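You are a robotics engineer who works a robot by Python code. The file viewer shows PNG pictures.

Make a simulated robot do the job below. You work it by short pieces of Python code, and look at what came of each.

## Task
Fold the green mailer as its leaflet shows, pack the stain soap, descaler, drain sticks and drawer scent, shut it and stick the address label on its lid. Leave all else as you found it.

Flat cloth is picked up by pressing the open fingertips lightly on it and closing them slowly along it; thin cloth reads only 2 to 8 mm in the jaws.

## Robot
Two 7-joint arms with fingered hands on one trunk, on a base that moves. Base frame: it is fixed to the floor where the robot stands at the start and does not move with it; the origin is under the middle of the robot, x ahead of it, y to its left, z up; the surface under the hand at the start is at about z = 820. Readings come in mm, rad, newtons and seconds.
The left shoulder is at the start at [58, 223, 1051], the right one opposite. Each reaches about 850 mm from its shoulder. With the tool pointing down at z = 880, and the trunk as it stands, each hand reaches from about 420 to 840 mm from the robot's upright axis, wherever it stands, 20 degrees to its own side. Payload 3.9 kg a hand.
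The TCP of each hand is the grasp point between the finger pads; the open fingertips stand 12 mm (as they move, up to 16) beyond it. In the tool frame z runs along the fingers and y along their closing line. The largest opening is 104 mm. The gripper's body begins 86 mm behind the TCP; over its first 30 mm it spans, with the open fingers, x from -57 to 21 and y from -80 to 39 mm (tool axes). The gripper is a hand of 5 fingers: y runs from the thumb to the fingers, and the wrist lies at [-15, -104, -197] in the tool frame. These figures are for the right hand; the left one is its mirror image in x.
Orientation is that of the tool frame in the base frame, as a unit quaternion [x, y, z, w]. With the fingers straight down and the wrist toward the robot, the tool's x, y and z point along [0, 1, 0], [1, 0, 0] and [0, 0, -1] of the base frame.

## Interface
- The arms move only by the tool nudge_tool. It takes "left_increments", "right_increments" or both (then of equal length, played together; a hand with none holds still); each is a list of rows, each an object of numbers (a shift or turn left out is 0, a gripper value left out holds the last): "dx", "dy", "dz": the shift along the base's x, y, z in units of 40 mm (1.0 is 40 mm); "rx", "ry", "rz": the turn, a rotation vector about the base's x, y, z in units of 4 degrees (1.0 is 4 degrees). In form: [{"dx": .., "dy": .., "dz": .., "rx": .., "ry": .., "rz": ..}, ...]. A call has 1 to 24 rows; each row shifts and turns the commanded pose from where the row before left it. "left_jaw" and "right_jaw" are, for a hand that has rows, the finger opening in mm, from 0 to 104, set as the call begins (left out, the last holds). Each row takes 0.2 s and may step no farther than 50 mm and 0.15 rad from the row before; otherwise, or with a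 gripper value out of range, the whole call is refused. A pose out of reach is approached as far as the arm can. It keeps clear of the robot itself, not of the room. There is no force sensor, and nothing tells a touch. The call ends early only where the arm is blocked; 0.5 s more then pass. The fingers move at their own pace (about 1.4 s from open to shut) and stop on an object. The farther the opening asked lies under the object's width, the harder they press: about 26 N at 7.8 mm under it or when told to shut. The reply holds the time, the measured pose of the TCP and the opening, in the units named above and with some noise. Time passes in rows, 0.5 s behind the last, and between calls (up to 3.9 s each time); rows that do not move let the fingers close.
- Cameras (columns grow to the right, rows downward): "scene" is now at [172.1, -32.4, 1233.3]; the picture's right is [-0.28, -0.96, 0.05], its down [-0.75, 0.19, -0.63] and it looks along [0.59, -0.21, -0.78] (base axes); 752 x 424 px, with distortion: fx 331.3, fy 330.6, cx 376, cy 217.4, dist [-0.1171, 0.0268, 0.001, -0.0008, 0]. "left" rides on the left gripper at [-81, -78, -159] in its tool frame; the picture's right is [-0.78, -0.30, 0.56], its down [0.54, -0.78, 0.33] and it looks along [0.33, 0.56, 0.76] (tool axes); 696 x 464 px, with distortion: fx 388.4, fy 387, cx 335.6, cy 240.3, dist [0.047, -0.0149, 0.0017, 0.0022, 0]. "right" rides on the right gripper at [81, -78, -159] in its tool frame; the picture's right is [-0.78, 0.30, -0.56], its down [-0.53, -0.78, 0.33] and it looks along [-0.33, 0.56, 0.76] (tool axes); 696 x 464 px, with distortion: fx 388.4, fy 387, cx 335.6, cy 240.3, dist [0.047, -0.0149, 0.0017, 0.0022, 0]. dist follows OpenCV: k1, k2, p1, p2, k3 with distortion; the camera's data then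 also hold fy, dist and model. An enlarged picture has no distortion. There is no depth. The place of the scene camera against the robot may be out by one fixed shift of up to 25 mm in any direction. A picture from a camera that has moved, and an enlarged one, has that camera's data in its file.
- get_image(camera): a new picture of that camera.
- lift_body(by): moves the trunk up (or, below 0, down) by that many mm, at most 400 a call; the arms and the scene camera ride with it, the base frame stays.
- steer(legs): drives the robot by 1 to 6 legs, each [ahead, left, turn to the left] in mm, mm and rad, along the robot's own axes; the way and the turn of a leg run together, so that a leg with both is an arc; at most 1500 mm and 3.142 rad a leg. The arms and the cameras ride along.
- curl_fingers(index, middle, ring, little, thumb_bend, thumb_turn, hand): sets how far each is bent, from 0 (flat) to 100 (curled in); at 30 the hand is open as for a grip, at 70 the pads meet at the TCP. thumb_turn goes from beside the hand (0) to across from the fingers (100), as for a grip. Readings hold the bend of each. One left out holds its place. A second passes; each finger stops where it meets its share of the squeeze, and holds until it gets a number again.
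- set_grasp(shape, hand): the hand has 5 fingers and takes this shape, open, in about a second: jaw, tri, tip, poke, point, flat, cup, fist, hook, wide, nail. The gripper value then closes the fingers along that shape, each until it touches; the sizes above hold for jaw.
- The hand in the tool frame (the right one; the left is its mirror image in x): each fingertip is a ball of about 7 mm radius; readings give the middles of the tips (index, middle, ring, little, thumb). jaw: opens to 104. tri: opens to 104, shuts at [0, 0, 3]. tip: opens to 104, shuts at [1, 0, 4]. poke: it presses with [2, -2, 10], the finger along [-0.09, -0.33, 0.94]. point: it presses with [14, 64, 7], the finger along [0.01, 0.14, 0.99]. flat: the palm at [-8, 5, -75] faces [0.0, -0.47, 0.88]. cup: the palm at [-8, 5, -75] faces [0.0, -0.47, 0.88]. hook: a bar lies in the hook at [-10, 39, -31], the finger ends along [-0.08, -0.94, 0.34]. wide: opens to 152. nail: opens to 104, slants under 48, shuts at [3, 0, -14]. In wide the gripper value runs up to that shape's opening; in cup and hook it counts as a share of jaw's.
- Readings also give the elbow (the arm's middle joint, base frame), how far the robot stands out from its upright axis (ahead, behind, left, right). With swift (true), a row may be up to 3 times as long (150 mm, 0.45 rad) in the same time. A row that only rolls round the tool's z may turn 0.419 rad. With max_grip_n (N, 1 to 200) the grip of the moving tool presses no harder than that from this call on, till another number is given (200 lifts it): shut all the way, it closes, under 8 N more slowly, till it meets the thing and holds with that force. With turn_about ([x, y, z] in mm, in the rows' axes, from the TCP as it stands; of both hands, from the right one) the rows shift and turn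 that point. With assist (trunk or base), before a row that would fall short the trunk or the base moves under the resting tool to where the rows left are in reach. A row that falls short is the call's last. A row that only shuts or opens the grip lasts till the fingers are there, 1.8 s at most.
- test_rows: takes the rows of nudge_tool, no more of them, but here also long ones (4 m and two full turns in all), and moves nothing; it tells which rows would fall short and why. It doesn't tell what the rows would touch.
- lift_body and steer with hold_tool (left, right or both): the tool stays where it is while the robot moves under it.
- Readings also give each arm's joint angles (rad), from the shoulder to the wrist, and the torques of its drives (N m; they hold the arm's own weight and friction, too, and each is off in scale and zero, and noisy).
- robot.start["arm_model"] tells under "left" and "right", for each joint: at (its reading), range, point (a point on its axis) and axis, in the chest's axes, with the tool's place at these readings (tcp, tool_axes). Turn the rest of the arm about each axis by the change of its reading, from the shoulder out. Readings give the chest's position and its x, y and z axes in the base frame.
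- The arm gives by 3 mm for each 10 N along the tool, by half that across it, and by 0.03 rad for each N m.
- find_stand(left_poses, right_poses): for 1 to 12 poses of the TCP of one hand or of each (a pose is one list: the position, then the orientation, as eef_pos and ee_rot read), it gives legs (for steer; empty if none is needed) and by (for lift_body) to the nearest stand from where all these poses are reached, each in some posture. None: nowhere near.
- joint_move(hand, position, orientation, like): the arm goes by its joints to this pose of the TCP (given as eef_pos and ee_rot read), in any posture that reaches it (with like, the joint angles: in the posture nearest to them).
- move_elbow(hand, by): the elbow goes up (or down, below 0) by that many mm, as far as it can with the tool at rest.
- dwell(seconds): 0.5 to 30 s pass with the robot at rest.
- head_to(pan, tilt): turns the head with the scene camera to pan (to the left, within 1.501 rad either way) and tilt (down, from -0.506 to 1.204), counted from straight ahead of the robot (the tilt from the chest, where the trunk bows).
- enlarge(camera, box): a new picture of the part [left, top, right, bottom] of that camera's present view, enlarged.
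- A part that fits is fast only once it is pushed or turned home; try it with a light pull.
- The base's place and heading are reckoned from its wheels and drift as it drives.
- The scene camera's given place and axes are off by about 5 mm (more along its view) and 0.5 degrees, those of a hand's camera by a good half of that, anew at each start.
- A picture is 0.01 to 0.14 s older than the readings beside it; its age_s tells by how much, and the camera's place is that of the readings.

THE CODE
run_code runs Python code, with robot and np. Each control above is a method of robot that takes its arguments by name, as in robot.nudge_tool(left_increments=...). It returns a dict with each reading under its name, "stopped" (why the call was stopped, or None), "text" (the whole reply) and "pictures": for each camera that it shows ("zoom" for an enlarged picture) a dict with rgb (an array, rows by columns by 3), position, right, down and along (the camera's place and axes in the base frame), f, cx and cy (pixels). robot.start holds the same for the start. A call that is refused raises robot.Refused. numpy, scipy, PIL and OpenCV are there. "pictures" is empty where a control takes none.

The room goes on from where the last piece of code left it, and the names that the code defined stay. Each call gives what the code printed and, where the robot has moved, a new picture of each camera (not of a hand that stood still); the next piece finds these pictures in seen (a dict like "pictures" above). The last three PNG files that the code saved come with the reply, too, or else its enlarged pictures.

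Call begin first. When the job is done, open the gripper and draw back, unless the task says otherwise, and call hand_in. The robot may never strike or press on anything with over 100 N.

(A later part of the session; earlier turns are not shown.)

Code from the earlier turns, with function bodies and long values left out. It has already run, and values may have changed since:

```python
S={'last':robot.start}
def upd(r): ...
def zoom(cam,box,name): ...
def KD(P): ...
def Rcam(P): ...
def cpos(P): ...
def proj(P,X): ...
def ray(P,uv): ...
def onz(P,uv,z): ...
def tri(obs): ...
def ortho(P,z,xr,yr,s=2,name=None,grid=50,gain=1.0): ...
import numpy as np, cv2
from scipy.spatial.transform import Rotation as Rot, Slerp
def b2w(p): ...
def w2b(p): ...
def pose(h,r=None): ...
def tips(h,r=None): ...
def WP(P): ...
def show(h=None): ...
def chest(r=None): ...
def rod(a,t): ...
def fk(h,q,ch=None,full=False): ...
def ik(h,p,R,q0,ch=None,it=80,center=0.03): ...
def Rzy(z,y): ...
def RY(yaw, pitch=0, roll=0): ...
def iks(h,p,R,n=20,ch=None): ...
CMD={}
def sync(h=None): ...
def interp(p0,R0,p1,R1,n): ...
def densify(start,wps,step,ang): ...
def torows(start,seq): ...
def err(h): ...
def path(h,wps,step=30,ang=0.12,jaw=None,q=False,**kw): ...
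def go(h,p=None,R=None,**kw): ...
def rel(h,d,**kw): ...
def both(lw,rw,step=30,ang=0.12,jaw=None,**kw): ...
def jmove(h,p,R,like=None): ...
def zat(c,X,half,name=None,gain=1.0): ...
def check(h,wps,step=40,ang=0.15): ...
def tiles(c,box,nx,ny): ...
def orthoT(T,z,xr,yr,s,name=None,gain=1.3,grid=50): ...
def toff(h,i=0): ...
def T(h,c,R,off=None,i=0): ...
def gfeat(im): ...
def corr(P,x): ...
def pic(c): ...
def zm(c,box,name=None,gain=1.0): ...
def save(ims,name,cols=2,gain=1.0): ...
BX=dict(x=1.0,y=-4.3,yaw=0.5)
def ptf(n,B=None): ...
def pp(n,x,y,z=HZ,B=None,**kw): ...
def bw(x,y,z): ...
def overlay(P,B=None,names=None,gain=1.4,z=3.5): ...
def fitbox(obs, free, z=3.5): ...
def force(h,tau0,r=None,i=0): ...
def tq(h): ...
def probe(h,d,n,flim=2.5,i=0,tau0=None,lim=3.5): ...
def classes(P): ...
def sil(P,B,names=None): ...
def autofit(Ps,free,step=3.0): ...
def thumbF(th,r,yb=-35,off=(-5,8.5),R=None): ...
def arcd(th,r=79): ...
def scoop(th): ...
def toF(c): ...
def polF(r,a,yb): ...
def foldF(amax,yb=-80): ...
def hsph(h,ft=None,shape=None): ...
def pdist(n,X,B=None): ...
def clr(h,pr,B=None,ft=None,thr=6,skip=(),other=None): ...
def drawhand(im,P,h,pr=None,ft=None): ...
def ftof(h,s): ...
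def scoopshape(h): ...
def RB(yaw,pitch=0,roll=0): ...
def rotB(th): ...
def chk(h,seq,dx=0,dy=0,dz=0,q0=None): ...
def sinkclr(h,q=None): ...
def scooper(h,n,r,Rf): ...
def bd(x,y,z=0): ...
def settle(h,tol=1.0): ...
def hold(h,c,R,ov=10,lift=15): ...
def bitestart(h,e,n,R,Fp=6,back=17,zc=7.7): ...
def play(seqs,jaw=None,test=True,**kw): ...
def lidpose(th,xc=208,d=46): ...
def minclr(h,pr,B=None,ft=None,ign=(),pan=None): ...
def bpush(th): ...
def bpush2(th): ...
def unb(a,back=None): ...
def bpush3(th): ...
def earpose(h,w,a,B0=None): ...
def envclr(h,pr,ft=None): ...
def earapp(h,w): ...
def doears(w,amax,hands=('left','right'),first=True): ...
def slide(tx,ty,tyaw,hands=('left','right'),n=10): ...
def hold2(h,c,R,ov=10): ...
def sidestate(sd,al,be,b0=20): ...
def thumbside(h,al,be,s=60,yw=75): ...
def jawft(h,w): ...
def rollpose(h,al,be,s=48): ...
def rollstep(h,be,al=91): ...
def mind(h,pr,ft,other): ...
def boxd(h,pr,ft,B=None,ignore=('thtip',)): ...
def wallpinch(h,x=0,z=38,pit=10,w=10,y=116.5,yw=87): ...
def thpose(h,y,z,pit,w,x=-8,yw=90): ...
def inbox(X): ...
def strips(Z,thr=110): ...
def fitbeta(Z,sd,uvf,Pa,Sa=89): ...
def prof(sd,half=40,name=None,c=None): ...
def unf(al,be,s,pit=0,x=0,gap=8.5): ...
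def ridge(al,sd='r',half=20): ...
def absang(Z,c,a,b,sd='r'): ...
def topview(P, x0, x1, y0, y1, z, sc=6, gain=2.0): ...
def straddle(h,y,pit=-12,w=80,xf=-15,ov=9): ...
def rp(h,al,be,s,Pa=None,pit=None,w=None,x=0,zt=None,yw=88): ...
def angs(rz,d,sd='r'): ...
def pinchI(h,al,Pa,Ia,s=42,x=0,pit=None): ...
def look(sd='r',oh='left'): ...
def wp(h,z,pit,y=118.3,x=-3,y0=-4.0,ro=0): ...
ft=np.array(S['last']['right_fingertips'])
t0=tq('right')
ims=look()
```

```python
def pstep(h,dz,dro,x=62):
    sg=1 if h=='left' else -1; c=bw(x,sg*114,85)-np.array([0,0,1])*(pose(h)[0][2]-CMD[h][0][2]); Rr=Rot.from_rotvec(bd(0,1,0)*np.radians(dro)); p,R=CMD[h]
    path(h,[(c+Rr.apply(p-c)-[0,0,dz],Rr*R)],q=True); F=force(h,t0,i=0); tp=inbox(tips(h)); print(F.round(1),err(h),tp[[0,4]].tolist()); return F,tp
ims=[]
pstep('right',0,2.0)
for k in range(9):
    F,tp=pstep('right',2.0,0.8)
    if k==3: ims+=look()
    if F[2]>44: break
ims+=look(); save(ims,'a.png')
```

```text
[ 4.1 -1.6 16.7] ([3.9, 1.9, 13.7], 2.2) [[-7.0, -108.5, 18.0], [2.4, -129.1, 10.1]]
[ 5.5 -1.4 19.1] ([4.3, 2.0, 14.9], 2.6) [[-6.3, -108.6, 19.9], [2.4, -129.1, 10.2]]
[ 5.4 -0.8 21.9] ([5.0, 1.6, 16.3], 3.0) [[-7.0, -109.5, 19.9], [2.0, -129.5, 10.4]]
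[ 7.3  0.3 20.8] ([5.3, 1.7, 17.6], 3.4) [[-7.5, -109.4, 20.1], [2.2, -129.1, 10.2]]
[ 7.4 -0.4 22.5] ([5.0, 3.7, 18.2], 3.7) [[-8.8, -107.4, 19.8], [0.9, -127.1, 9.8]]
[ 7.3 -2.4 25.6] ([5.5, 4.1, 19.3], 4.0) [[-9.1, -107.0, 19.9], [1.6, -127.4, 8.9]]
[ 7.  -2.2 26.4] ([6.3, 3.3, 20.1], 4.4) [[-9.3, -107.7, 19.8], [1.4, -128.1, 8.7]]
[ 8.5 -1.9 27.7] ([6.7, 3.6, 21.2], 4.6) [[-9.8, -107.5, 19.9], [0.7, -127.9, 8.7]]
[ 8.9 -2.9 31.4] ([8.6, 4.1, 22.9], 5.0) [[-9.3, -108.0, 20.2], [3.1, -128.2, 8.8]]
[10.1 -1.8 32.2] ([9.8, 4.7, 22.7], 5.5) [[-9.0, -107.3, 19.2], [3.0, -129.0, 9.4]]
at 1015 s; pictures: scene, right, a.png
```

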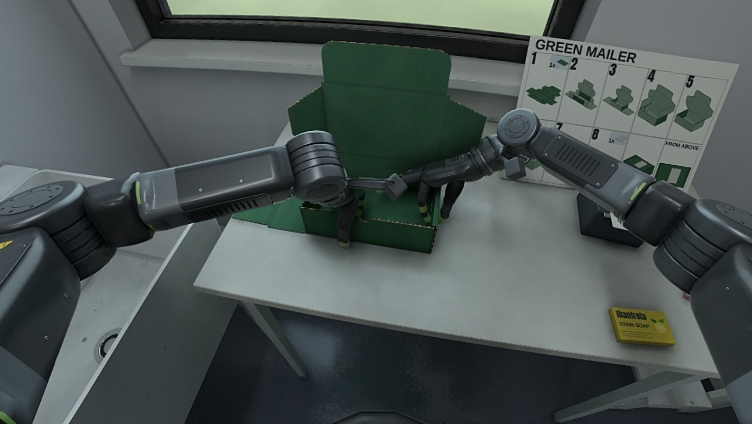

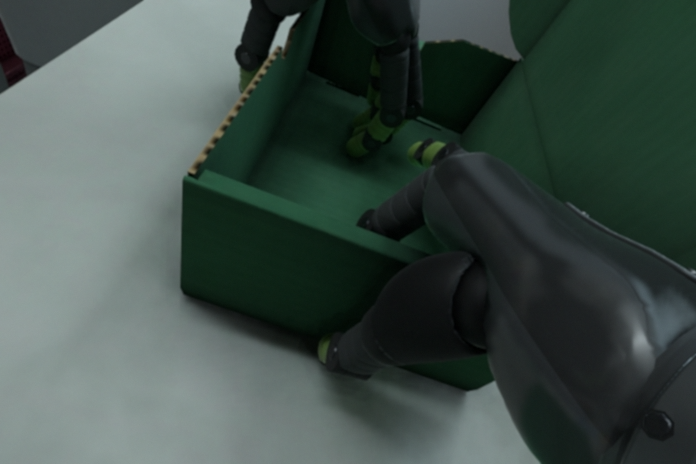

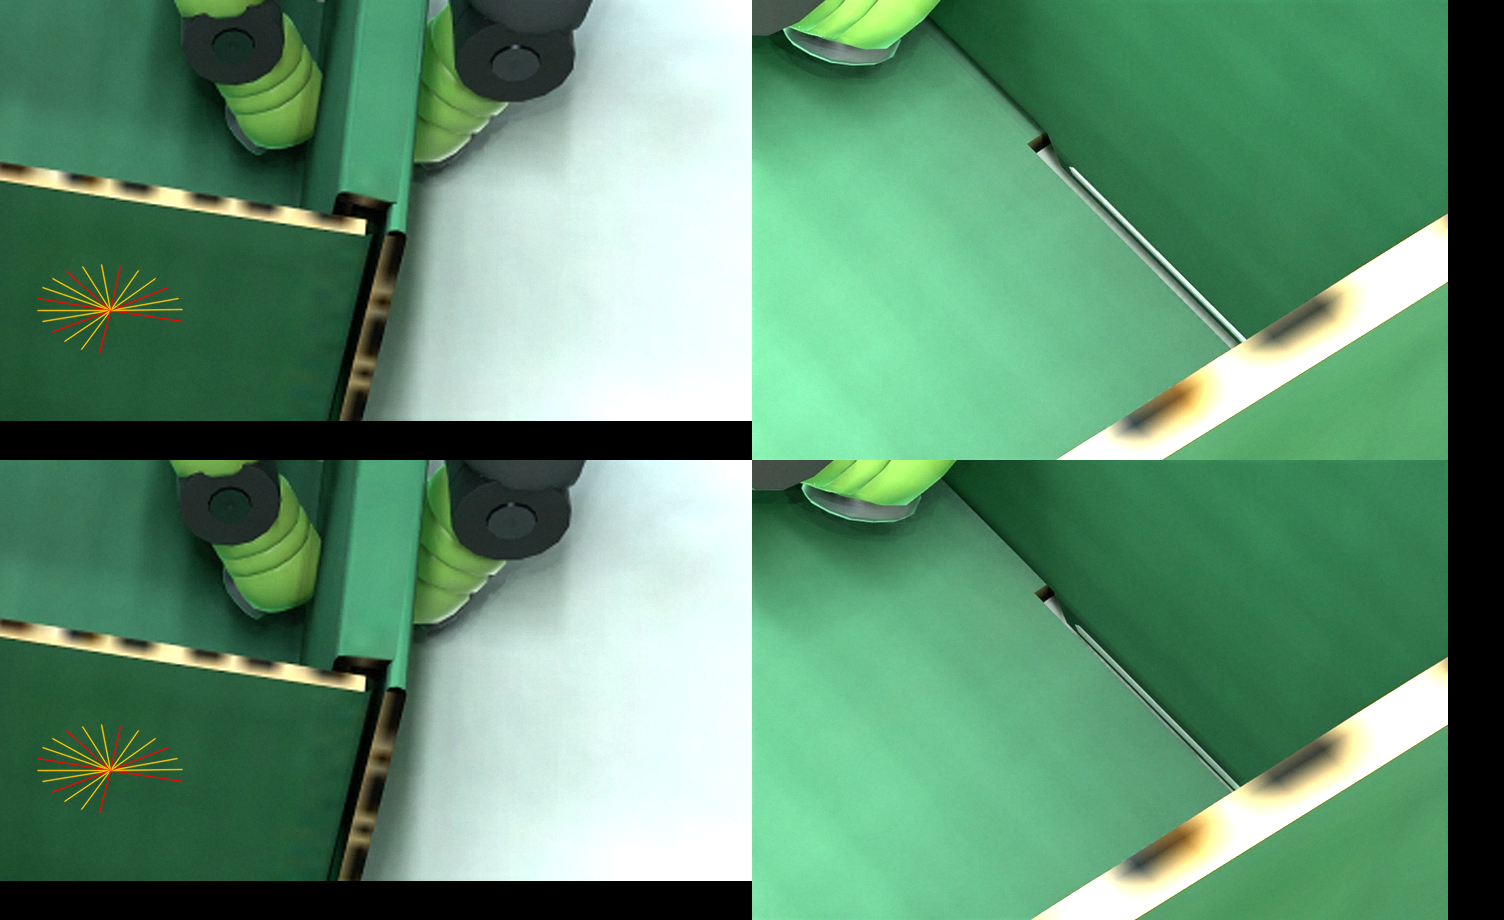

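```python
upd(robot.dwell(seconds=6))
upd(robot.curl_fingers(index=58,hand='right')); ims=look()
p,R=pose('right'); print(inbox(tips('right')).tolist())
path('right',[(p+[0,0,1],R)],step=3,ang=0.02); ims+=look()
rel('right',(0,0,6),step=3); upd(robot.dwell(seconds=1)); ims+=look()
save(ims,'a.png')
```

```text
[[-8.9, -86.8, 21.3], [20.2, -8.6, 47.2], [42.6, -16.7, 43.4], [63.7, -40.1, 44.7], [2.9, -129.2, 9.4]]
right at [34.0, -87.0, 21.4] err ([2.1, 0.5, 2.0], 0.6) w 30.3 elb [-129.0, -408.0, 232.0]
right at [34.1, -86.3, 24.5] err ([2.2, 1.2, -0.9], 0.2) w 29.2 elb [-129.0, -411.0, 234.0]
at 1026 s; pictures: scene, right, a.png
```

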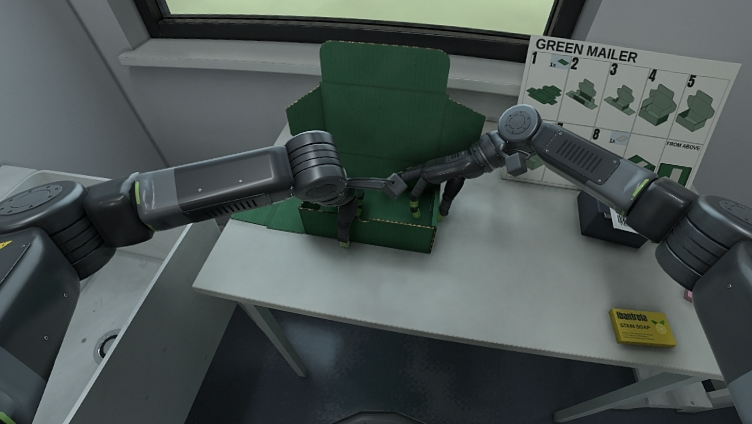

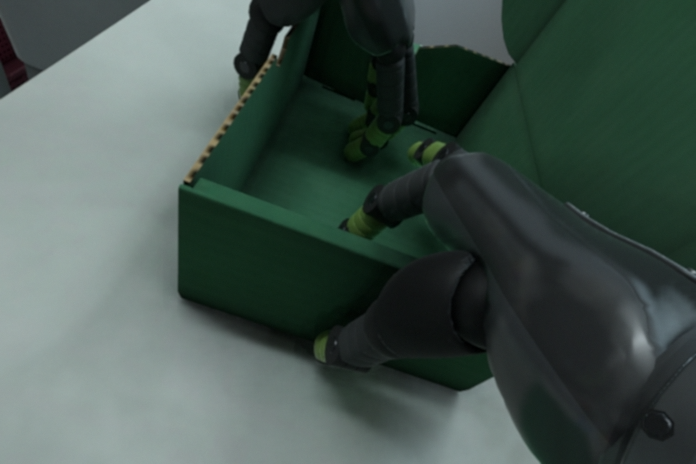

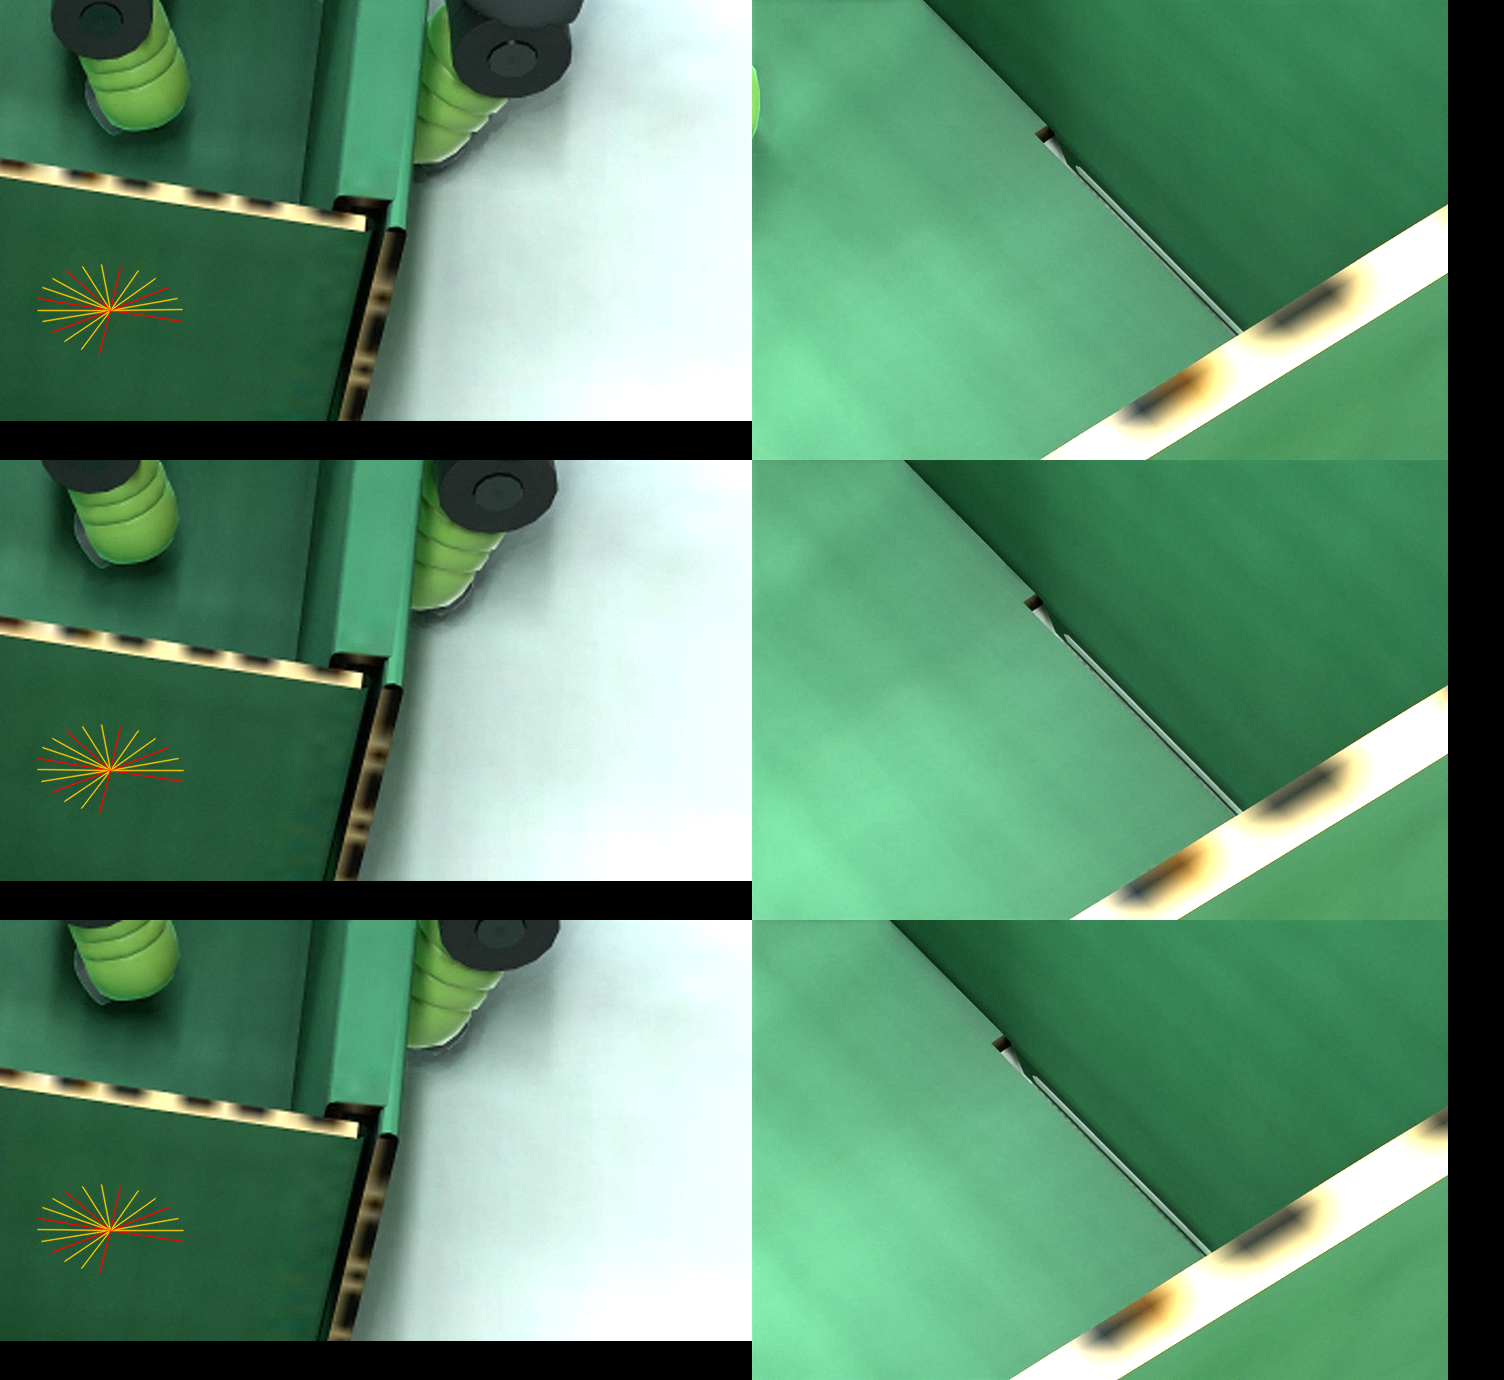

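```python
rel('right',bd(0,-2,10),step=4)
upd(robot.curl_fingers(thumb_bend=50,hand='right'))
p,R=CMD['right']
path('right',[(p+bd(-4,0,25),RB(88,8,5)),(p+bd(-10,-5,95),RB(88,5,0)),(p+bd(-15,-70,125),RB(80,5,0))],step=12)
upd(robot.set_grasp(shape='jaw',hand='right')); path('right',[(None,None)]*6,jaw=28,q=True)
ims=look(); ims.append(np.clip(zat('left',bw(41,-112,6),70)['rgb']*2.5,0,255).astype(np.uint8)); ims.append(np.clip(zat('scene',bw(0,-116,50),55)['rgb']*2.5,0,255).astype(np.uint8)); save(ims,'a.png')
```

```text
right at [33.1, -90.2, 34.1] err ([1.2, -0.7, -1.3], 0.3) w 27.4 elb [-127.0, -418.0, 238.0]
right at [16.4, -159.5, 162.1] err ([-0.1, -0.1, 1.7], 0.6) w 58.9 elb [-177.0, -517.0, 314.0]
at 1036 s; pictures: scene, right, a.png
```

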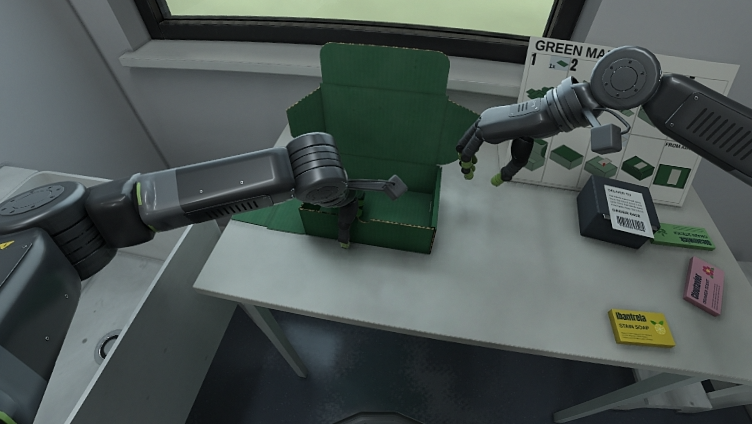

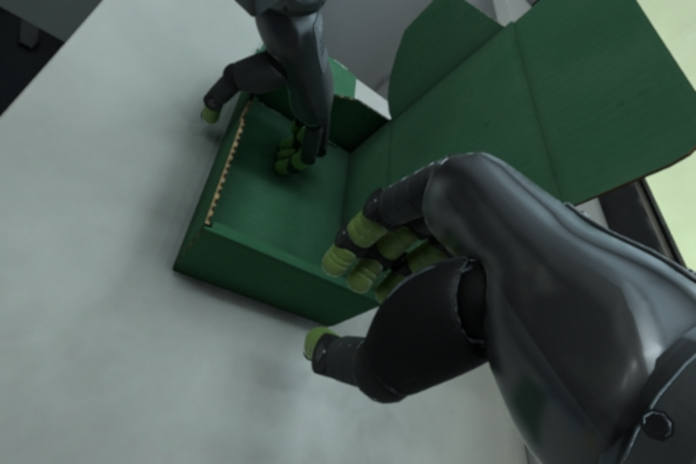

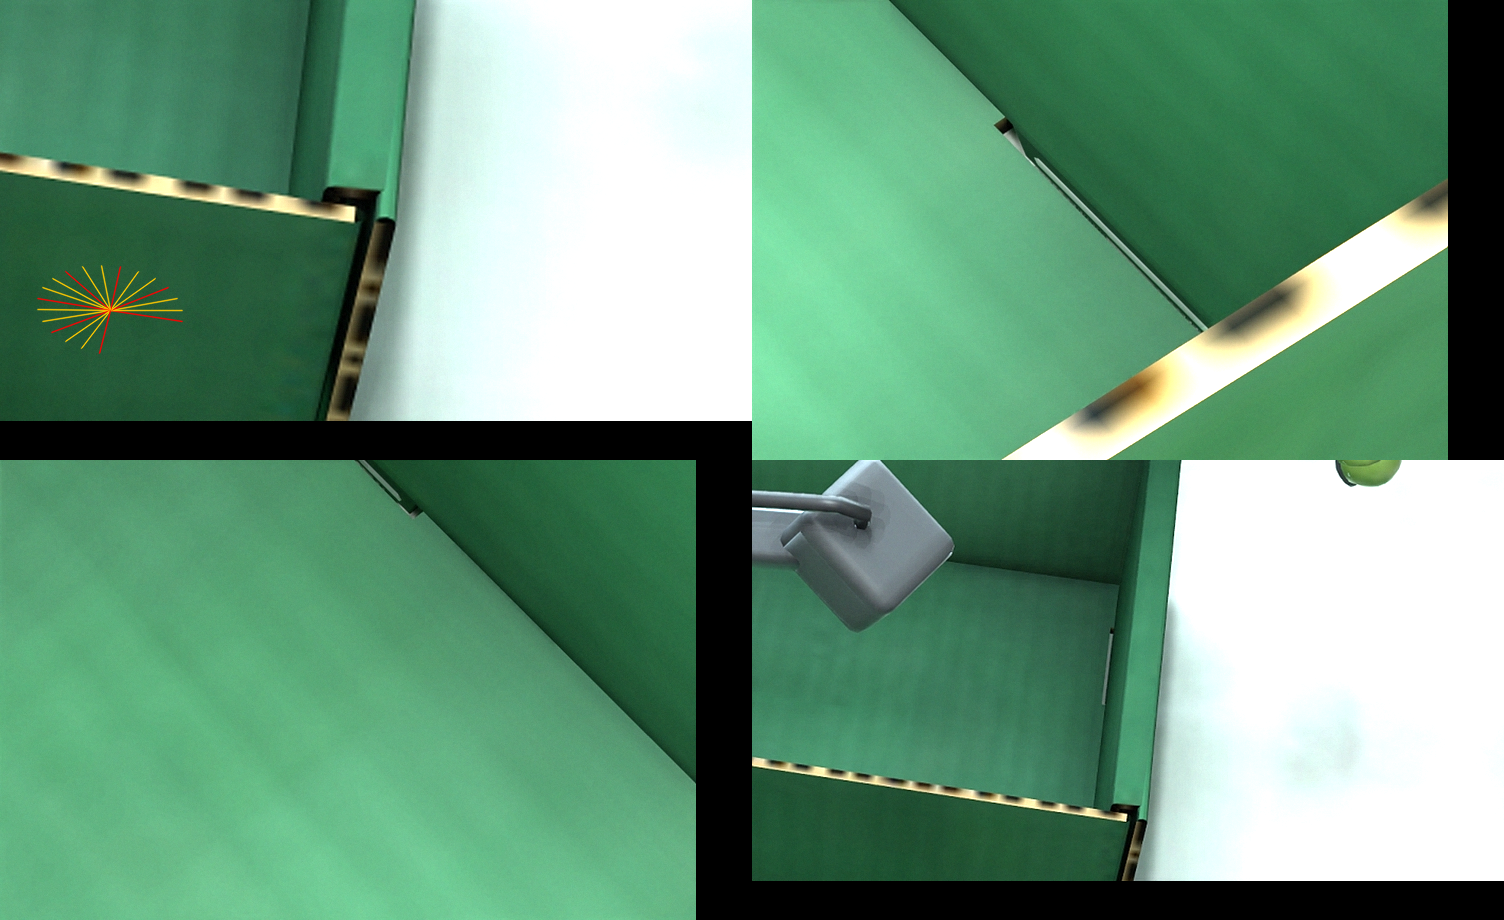

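```python
BX.update(Sr=90,Pr=90,Ir=90,F=89)
rel('left',(0,0,4),q=True); upd(robot.curl_fingers(thumb_bend=40,hand='left'))
rel('left',(0,25,0),step=5)
p=CMD['left'][0]; path('left',[(p+[0,0,20],None)],step=6,q=True); path('left',[(p+[0,0,110],None),(p+[-40,110,150],RB(5,10))],step=20,jaw=80)
BX['y']+=24; Ps=pic('scene'); autofit([Ps],['x','y','yaw'],step=2); autofit([Ps],['F','B','lid','Wl'],step=2)
save([overlay(Ps)],'a.png')
```

```text
left at [-23.9, 78.4, 21.0] err ([0.8, -2.1, 4.3], 1.0) w 82.8 elb [-268.0, 341.0, 248.0]
left at [-64.8, 191.9, 168.4] err ([-0.1, 1.3, 1.7], 0.4) w 79.9 elb [-380.0, 438.0, 306.0]
fit {'x': 38.2, 'y': 22.1, 'yaw': 0.7} 2453
fit {'F': 90.6, 'B': 86.5, 'lid': -0.5, 'Wl': 41.6} 2429
at 1044 s; pictures: scene, left, a.png
```

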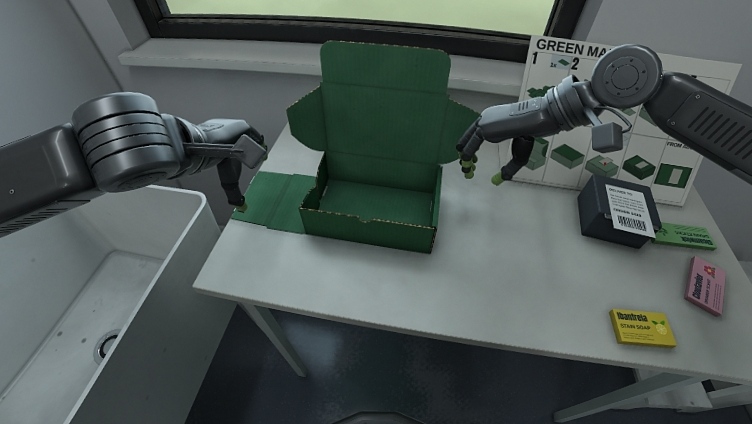

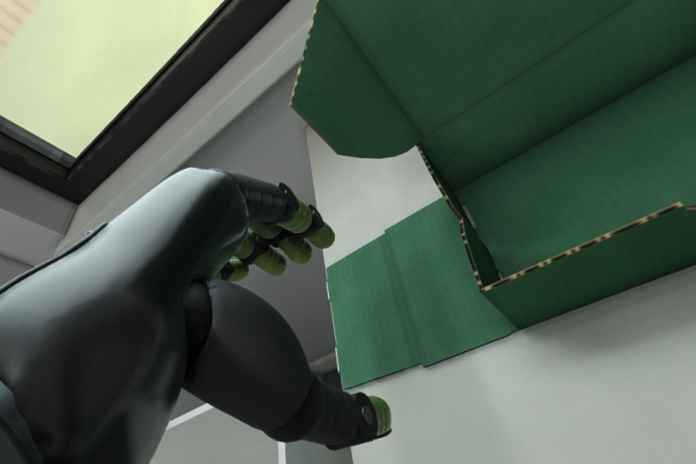

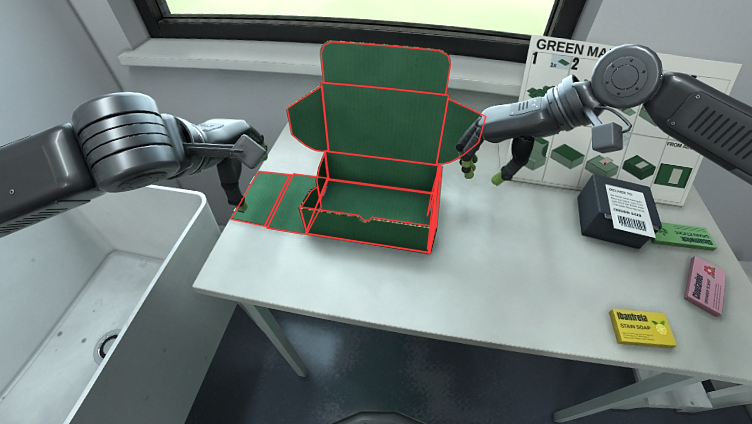

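```python
BX.update(x=37,y=22,yaw=0.5,F=89.5,B=86.5,lid=0,Wl=42)
def wallgrab(h,x=8,z=58,n=7,pit=-3):
    sg=1 if h=='left' else -1; P_=lambda zz:T(h,bw(x,sg*116.3,zz),RB(-sg*89,pit),[0,0,3])
    path(h,[P_(125)],jaw=34); settle(h); path(h,[P_(z)],step=12,q=True)
    path(h,[(None,None)]*3,jaw=16,q=True); r=path(h,[(None,None)]*4,jaw=0,max_grip_n=n); print(r[h+'_fingertips'])
wallgrab('right')
rel('right',(0,25,0),step=5)
path('right',[(None,None)]*4,jaw=34,max_grip_n=200,q=True); rel('right',(0,0,65),step=15)
BX['y']+=25; Ps=pic('scene'); autofit([Ps],['x','y','yaw'],step=2)
save([overlay(Ps),pic('left')],'a.png')
```

```text
right at [46.9, -93.5, 126.5] err ([0.9, 0.6, -1.5], 0.2) w 33.3 elb [-121.0, -429.0, 313.0]
right at [46.3, -95.2, 60.3] err ([0.3, -1.1, -0.7], 0.1) w 4.1 elb [-126.0, -432.0, 280.0]
[[6.3, 10.2, 4.2], [-12.3, 9.2, 4.0], [-28.6, 10.3, 0.1], [-42.4, 6.9, -11.5], [-0.1, -11.1, 3.4]]
right at [46.5, -69.6, 60.2] err ([0.5, -0.5, -0.8], 0.1) w 6.3 elb [-116.0, -411.0, 281.0]
right at [46.4, -69.7, 125.0] err ([0.3, -0.6, -1.0], 0.2) w 34.1 elb [-117.0, -413.0, 312.0]
fit {'x': 48.1, 'y': 48.0, 'yaw': -4.4} 2204
at 1056 s; pictures: scene, right, a.png
```

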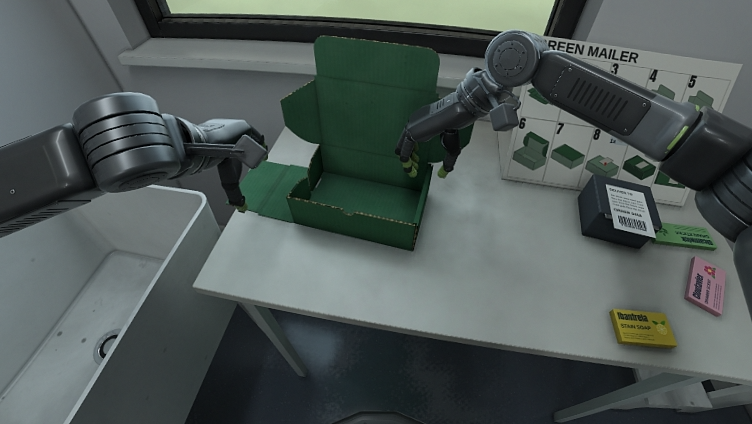

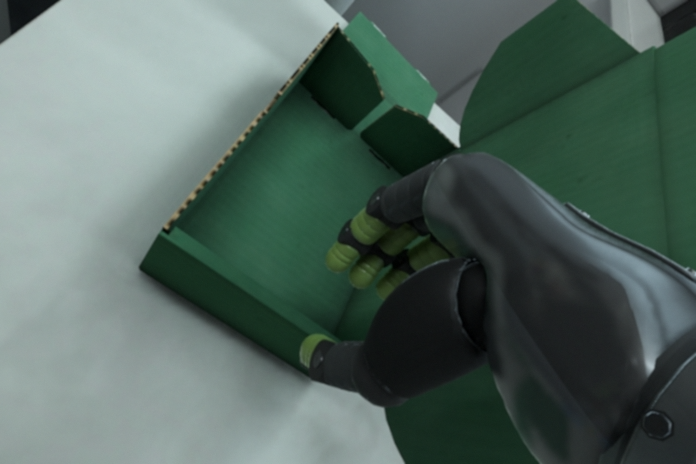

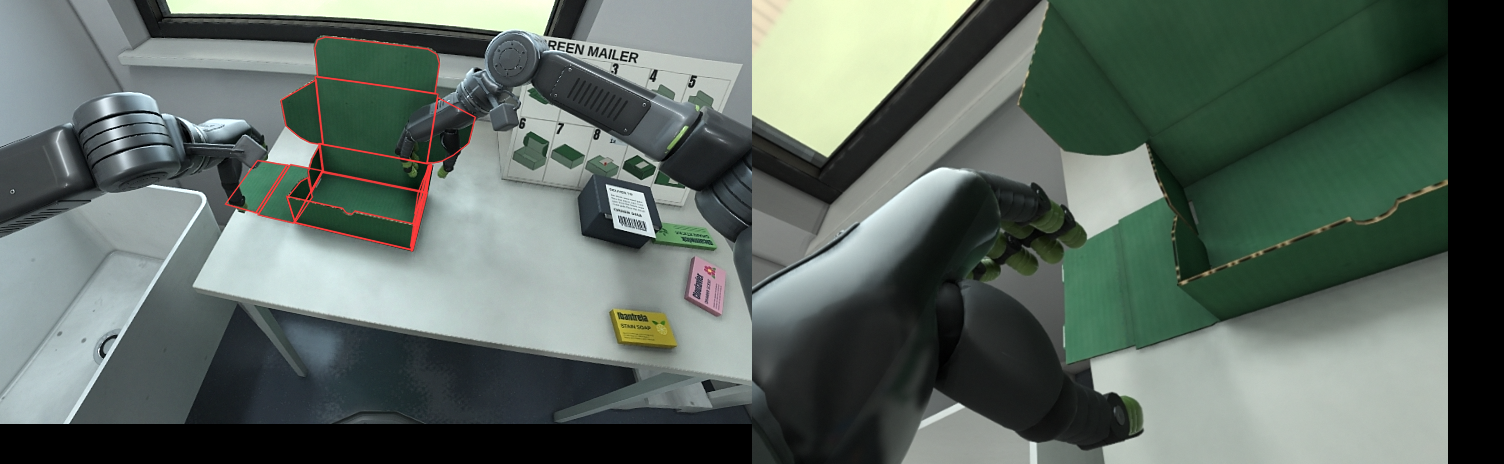

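```python
R=RB(12,2)
path('right',[(bw(-5,-60,135),R)],jaw=28)
print(clr('right',T('right',bw(-3,-42,3.5),R,[0,0,11]),thr=8))
hold2('right',bw(-3,-42,3.5),R,ov=11)
def flappose(h,W_,lid=0,r=36,s=238,yw=None,pit=45,gap=8.5):
    sg=1 if h=='left' else -1; B=dict(BX,lid=lid); B['W'+h[0]]=W_
    c=pp('W'+h[0],s,sg*(110.2+r),2+gap,B); yw=sg*0.55*W_ if yw is None else yw
    return T(h,c,RB(yw,pit),[8*sg,17,4]),B
f=jawft('left',20)
for W_,lid in ((70,0),(42,0),(20,-6),(0,-12),(-22,-18)):
    pr,B=flappose('left',W_,lid,yw=0.55*min(W_,45)); B['Wl']=min(W_,42); q,e,mg,pts=ik('left',pr[0],pr[1],S['last']['left_joint angles'])
    print(W_,inbox(pr[0]),clr('left',pr,B,ft=f,other=pose('right'),thr=8),round(e,1),round(mg,2),sinkclr('left',q))
```

```text
right at [39.7, -10.3, 136.3] err ([1.1, 1.1, 1.3], 0.1) w 27.8 elb [-97.0, -344.0, 341.0]
base:thtip-0,f1tip+1,f0tip+1 table:thtip+3
right rebased [0.7 1.2 0.5] 0.2
right holds [41.9  8.7 14.7] F [-3.3 -1.8 17.7] tips z [11.6 11.4 15.3 27.9 11.9]
70 [ 39.6 101.  156.2] hands:cam/wrist-40 0.0 0.66 29
42 [ 45.5 118.1 155.9] Wl:f1-4,f2tip-4,f2-4 hands:cam/wrist-22 0.0 0.67 29
20 [ 61.9 130.4 156.4] Wl:f1-1,f1tip-0,f2tip-0 hands:cam/cam-16 0.0 0.71 54
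0 [ 80.4 138.2 153.4] Wl:f1tip-0,f0tip+0,f1+2 hands:cam/cam-9 0.0 0.83 71
-22 [100.7 142.1 146.3] Wl:f0tip-2,f1tip+1,f1+4 hands:cam/cam+25 0.0 1.03 100
at 1063 s; pictures: scene, right
```

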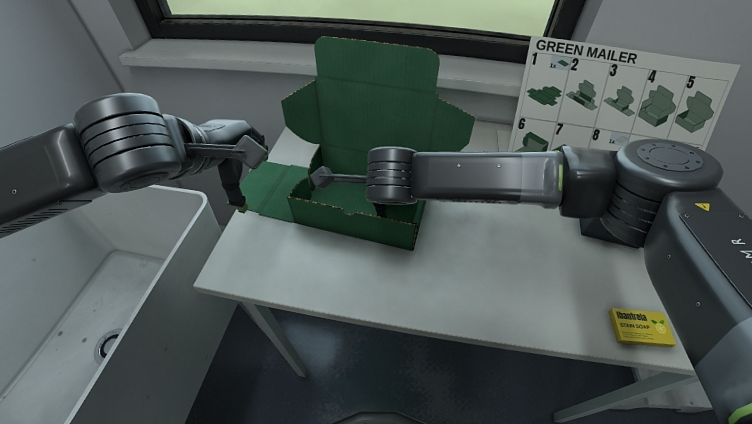

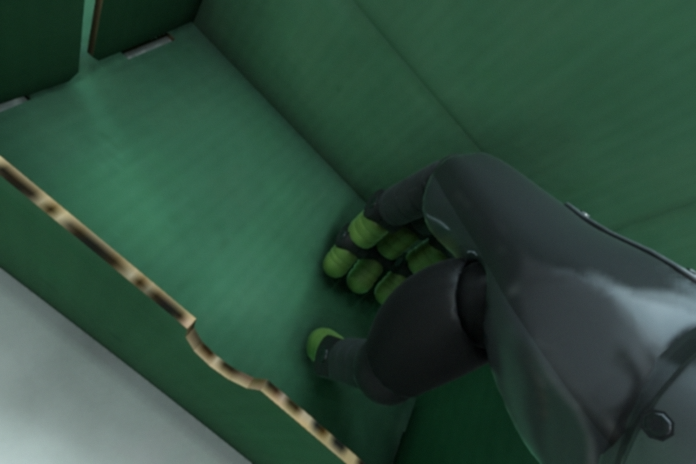

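```python
rel('right',(0,0,26),step=10,q=True)
R=RB(62,2); pr=T('right',bw(-5,-48,3.5),R,[0,0,11]); print(clr('right',pr,thr=8))
for s_ in densify(CMD['right'],[(pr[0]+[0,0,16],R)],25,0.25): print(clr('right',s_,thr=6),end=' | ')
hold2('right',bw(-5,-48,3.5),R,ov=11)
for W_,lid in ((70,0),(42,0),(20,-6),(0,-12),(-22,-18)):
    pr,B=flappose('left',W_,lid,yw=0.4*min(W_,45),pit=42,r=33); B['Wl']=min(W_,42); q,e,mg,pts=ik('left',pr[0],pr[1],S['last']['left_joint angles'])
    print(W_,inbox(pr[0]),clr('left',pr,B,ft=f,other=pose('right'),thr=8),round(e,1),round(mg,2),sinkclr('left',q))
print(inbox(pose('left')[0]))
```

```text
base:thtip-0,f1tip+1,f0tip+1 table:thtip+3
 |  |  |  | right rebased [ 0.9 -0.6  1. ] 0.2
right holds [39.2  2.3 15.9] F [-4.3 -7.5 23. ] tips z [12.8 12.7 16.6 29.2 11.8]
70 [ 40.4 101.2 156.9] Wl:f2+8 hands:cam/cam+18 0.0 0.63 42
42 [ 45.7 117.  156.5] Wl:f2-7,f2tip-6,f1-5 0.0 0.65 49
20 [ 61.9 128.2 157. ] Wl:f1-3,f2tip-2,f1tip-1 0.0 0.72 68
0 [ 80.  135.2 154.2] Wl:f1tip+0,f0tip+0,f1+1 0.0 0.83 81
-22 [ 99.5 138.4 147.5] Wl:f0tip-3,f1tip+1,f0+3 0.0 0.99 98
[-127.1  134.8  167.5]
at 1068 s; pictures: scene, right
```

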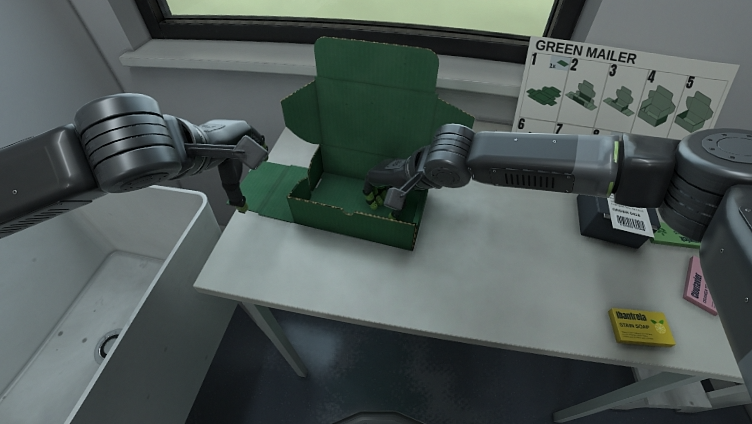

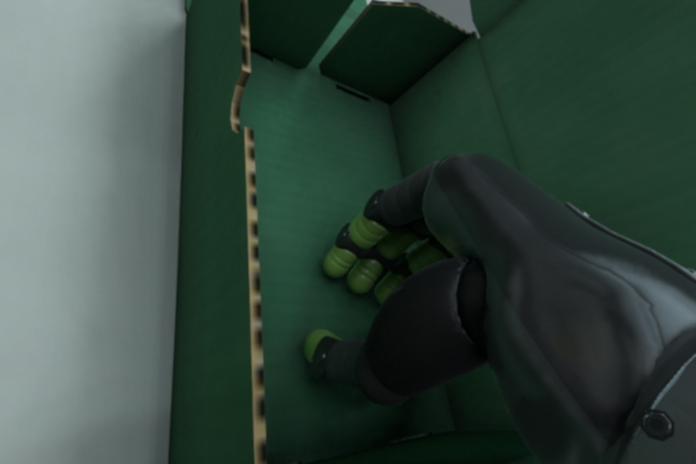

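```python
FP=[flappose('left',W_,lid,yw=0.4*min(W_,45),pit=42,r=33)[0] for W_,lid in ((42,0),(20,-6),(0,-12),(-22,-18))]
P0=(FP[0][0]+bd(-42,-3,0),FP[0][1])
for s_ in densify(CMD['left'],[P0,FP[0]],25,0.2): print(clr('left',s_,ft=f,other=pose('right'),thr=6),end=' | ')
path('left',[(None,None)]*6,jaw=20,max_grip_n=200,q=True); path('left',[P0]); print(sinkclr('left')); settle('left'); t0=tq('left')
path('left',[FP[0],FP[1]],step=6); print(force('left',t0,i=1).round(1))
path('left',[FP[2],FP[3]],step=6); print(force('left',t0,i=1).round(1))
Z=zat('scene',bw(80,120,170),90); Pl_=pic('left')
path('left',[(FP[2][0]+bd(-15,0,0),FP[2][1]),(FP[1][0]+bd(-60,25,10),RB(-10,30))],step=10)
Ps=pic('scene'); BX['Wl']=10; autofit([Ps],['lid','Wl'],step=2)
save([np.clip(Z['rgb']*1.6,0,255).astype(np.uint8),Pl_,overlay(Ps)],'a.png')
```

```text
|  |  |  |  | hands:cam/cam+29 | hands:cam/cam+28 | Wl:f2-7,f2tip-6,f1-5 | left at [59.9, 164.4, 156.8] err ([-0.6, 3.1, 0.3], 0.3) w 20.1 elb [-316.0, 386.0, 240.0]
126
left rebased [-0.3  3.2  0.2] 0.3
left at [118.8, 167.6, 157.1] err ([-0.9, -3.5, 0.1], 0.2) w 20.1 elb [-304.0, 384.0, 247.0]
[-2.9 -0.1  0.5]
left at [157.9, 175.7, 148.2] err ([-0.1, -2.7, 0.7], 0.4) w 20.1 elb [-303.0, 385.0, 264.0]
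[-1.7  0.9 -0.8]
left at [61.4, 198.0, 165.8] err ([-0.3, -2.6, -1.2], 0.4) w 19.5 elb [-361.0, 430.0, 326.0]
fit {'lid': -7.1, 'Wl': -3.5} 1355
at 1085 s; pictures: scene, left, a.png
```

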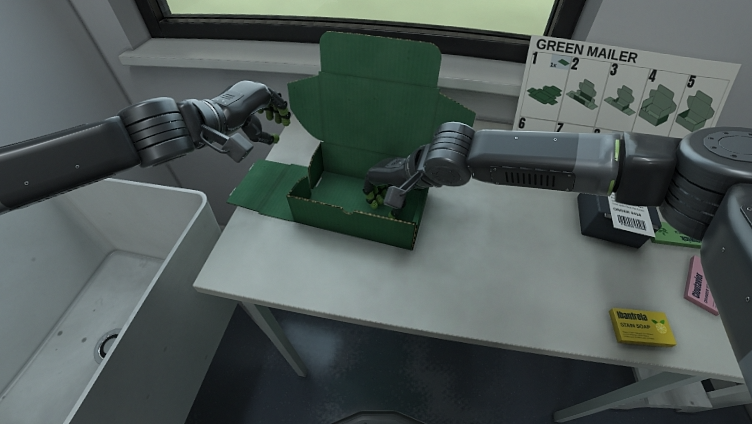

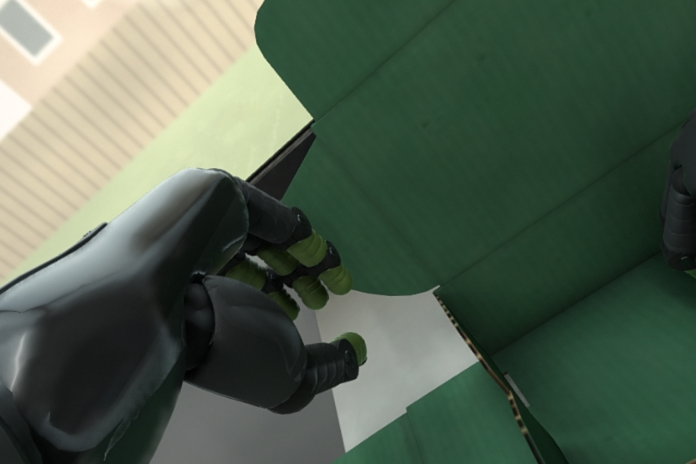

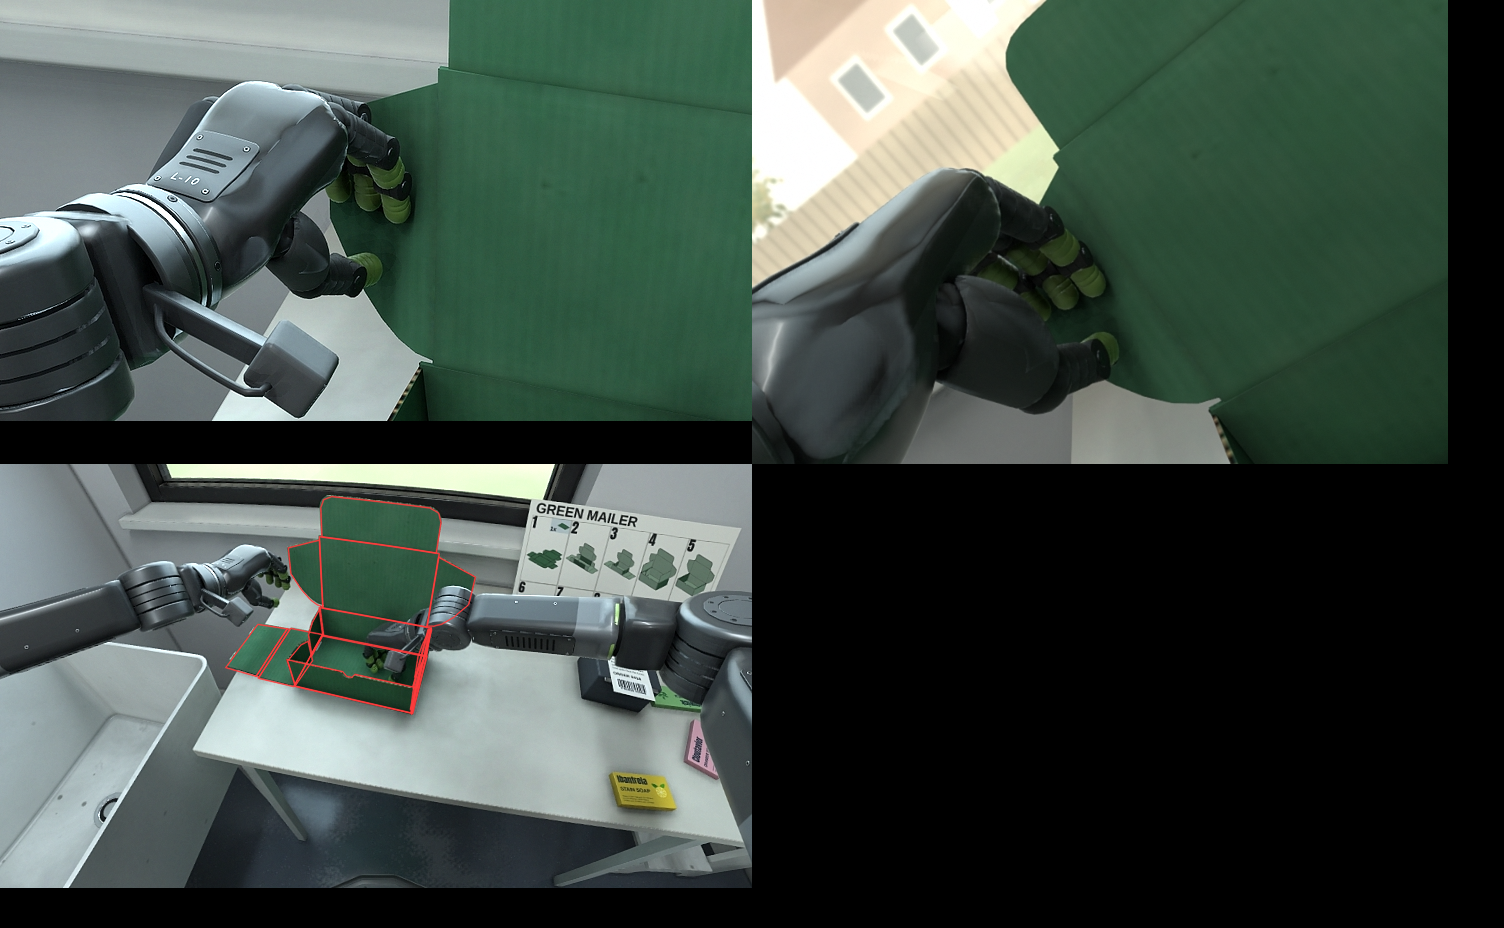

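```python
def sinkhand(h,pr,ft=None):
    N,C,r=hsph(h,ft); X=pr[0]+pr[1].apply(C); e=np.c_[np.maximum(0,X[:,0]+20),np.maximum(0,350-X[:,1]),np.maximum(0,X[:,2]-55)]; d=np.linalg.norm(e,axis=1)-r; i=d.argmin(); return N[i],round(d[i])
go('left',bw(-10,230,150),RB(-45,20))
scoopshape('left'); fs=np.array(S['last']['left_fingertips'])
BX.update(Sl=0,Pl=0,Il=0)
def under(y,z,pit=30,yw=-84,x=30): return T('left',bw(x,y,z),RB(yw,pit),fs[4])
q0=S['last']['left_joint angles']
for a in ((305,60),(305,-11),(272,-11)):
    pr=under(*a); q,e,mg,pts=ik('left',pr[0],pr[1],q0); print(a,clr('left',pr,ft=fs,thr=6),sinkhand('left',pr,fs),round(e,1),round(mg,2),sinkclr('left',q),q.round(2),bw(30,a[0],a[1]).round())
def thumbs(al,be,s=62,x=30,pit=28,yw=-84):
    B=dict(BX,Sl=al,Pl=be*0.4,Il=be*0.6); c=pp('Il',x,207.5+s,-8,B); return T('left',c,RB(yw,pit),fs[4]),B
for al,be in ((0,5),(3,15),(10,24),(22,30),(40,35),(60,40),(78,45)):
    pr,B=thumbs(al,be); q,e,mg,pts=ik('left',pr[0],pr[1],q0); print(al,be,clr('left',pr,B,ft=fs,thr=6,other=pose('right')),sinkhand('left',pr,fs),round(e,1),round(mg,2),sinkclr('left',q))
```

```text
left at [56.5, 274.2, 150.9] err ([0.7, -3.9, 0.9], 0.3) w 19.5 elb [-341.0, 406.0, 245.0]
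[[-4.2, -11.8, -48.8], [8.4, -11.6, -49.5], [24.1, -14.3, -54.5], [35.4, -13.5, -59.5], [-2.4, -30.0, -14.0]]
(305, 60)  ('cam', 89) 112.6 0.0 130 [ 1.43  0.39 -0.74  0.06  1.84 -1.91 -1.94] [101. 350.  60.]
(305, -11) table:thip-29 ('cam', 26) 129.2 0.0 73 [ 1.33  0.38 -0.76  0.07  1.86 -1.85 -2.02] [101. 350. -11.]
(272, -11) Il:thtip+4,f1+5 table:thip-29 ('cam', 25) 109.8 0.01 65 [ 1.31  0.34 -0.76  0.07  1.87 -1.81 -2.01] [ 99. 317. -11.]
0 5 Il:thtip+0,th+5 table:thip-20 ('cam', 35) 102.9 0.01 75
3 15 Il:thtip+0 table:thip-0 ('cam', 52) 97.7 0.0 91
10 24 Il:thtip+0 ('cam', 78) 87.7 0.0 112
22 30 Il:thtip+0 ('cam', 110) 72.2 0.0 137
40 35 Il:thtip+0,f2+6 ('thip', 131) 48.6 0.0 163
60 40 Il:thtip+1 ('thip', 167) 22.9 0.0 180
78 45 Il:thtip+1 ('cam', 187) 3.2 0.13 182
at 1094 s; pictures: scene, left
```

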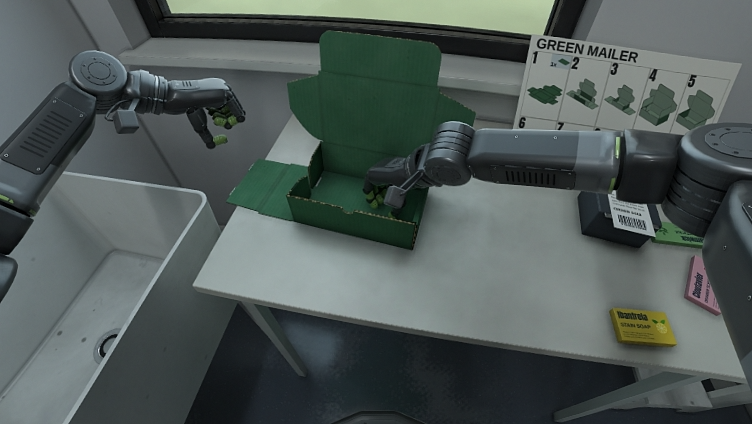

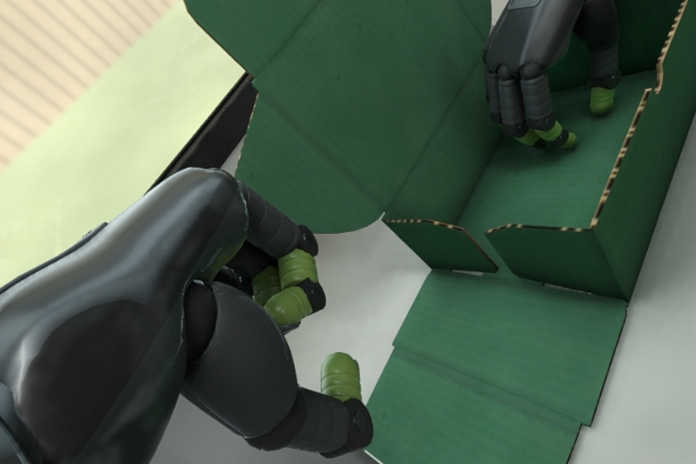

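```python
res=[]
for x in (-20,10,40):
  for yw in (-30,-42,-54):
    for pit in (22,30):
      for ro in (0,-12):
        out=[]
        for y in (300,272):
            pr=T('left',bw(x,y,-9),RB(yw,pit,ro),fs[4]); q,e,mg,pts=ik('left',pr[0],pr[1],q0)
            N,C,r=hsph('left',fs); X=pr[0]+pr[1].apply(C); m=np.array([not n.startswith('th') for n in N])
            out.append((e,mg,sinkhand('left',pr,fs)[1],sinkclr('left',q),(pdist('Il',X[m])-r[m]).min(),q[3]))
        o=np.array(out)
        if o[:,0].max()<1: print(x,yw,pit,ro,'mg %.2f sinkhand %d sinkarm %d fingers %.0f elbow %.2f'%tuple(o[:,1:].min(0)))
```

```text
-20 -30 22 0 mg 0.85 sinkhand 11 sinkarm 15 fingers 5 elbow 0.92
-20 -30 22 -12 mg 0.58 sinkhand 13 sinkarm 21 fingers 2 elbow 0.64
-20 -30 30 0 mg 0.84 sinkhand -4 sinkarm 0 fingers 7 elbow 0.91
-20 -30 30 -12 mg 0.61 sinkhand -3 sinkarm 9 fingers 4 elbow 0.67
-20 -42 22 0 mg 0.59 sinkhand 18 sinkarm 27 fingers 5 elbow 0.65
-20 -42 30 0 mg 0.53 sinkhand 3 sinkarm 10 fingers 7 elbow 0.59
10 -30 22 0 mg 0.64 sinkhand 26 sinkarm 26 fingers 5 elbow 0.70
10 -30 30 0 mg 0.63 sinkhand 7 sinkarm 8 fingers 7 elbow 0.70
10 -30 30 -12 mg 0.21 sinkhand 3 sinkarm -1 fingers 4 elbow 0.27
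10 -42 22 0 mg 0.06 sinkhand 31 sinkarm 28 fingers 5 elbow 0.13
40 -30 22 0 mg 0.25 sinkhand 33 sinkarm 29 fingers 5 elbow 0.32
40 -30 30 0 mg 0.26 sinkhand 10 sinkarm 6 fingers 7 elbow 0.33
at 1094 s; pictures: none, as the robot has not moved
```

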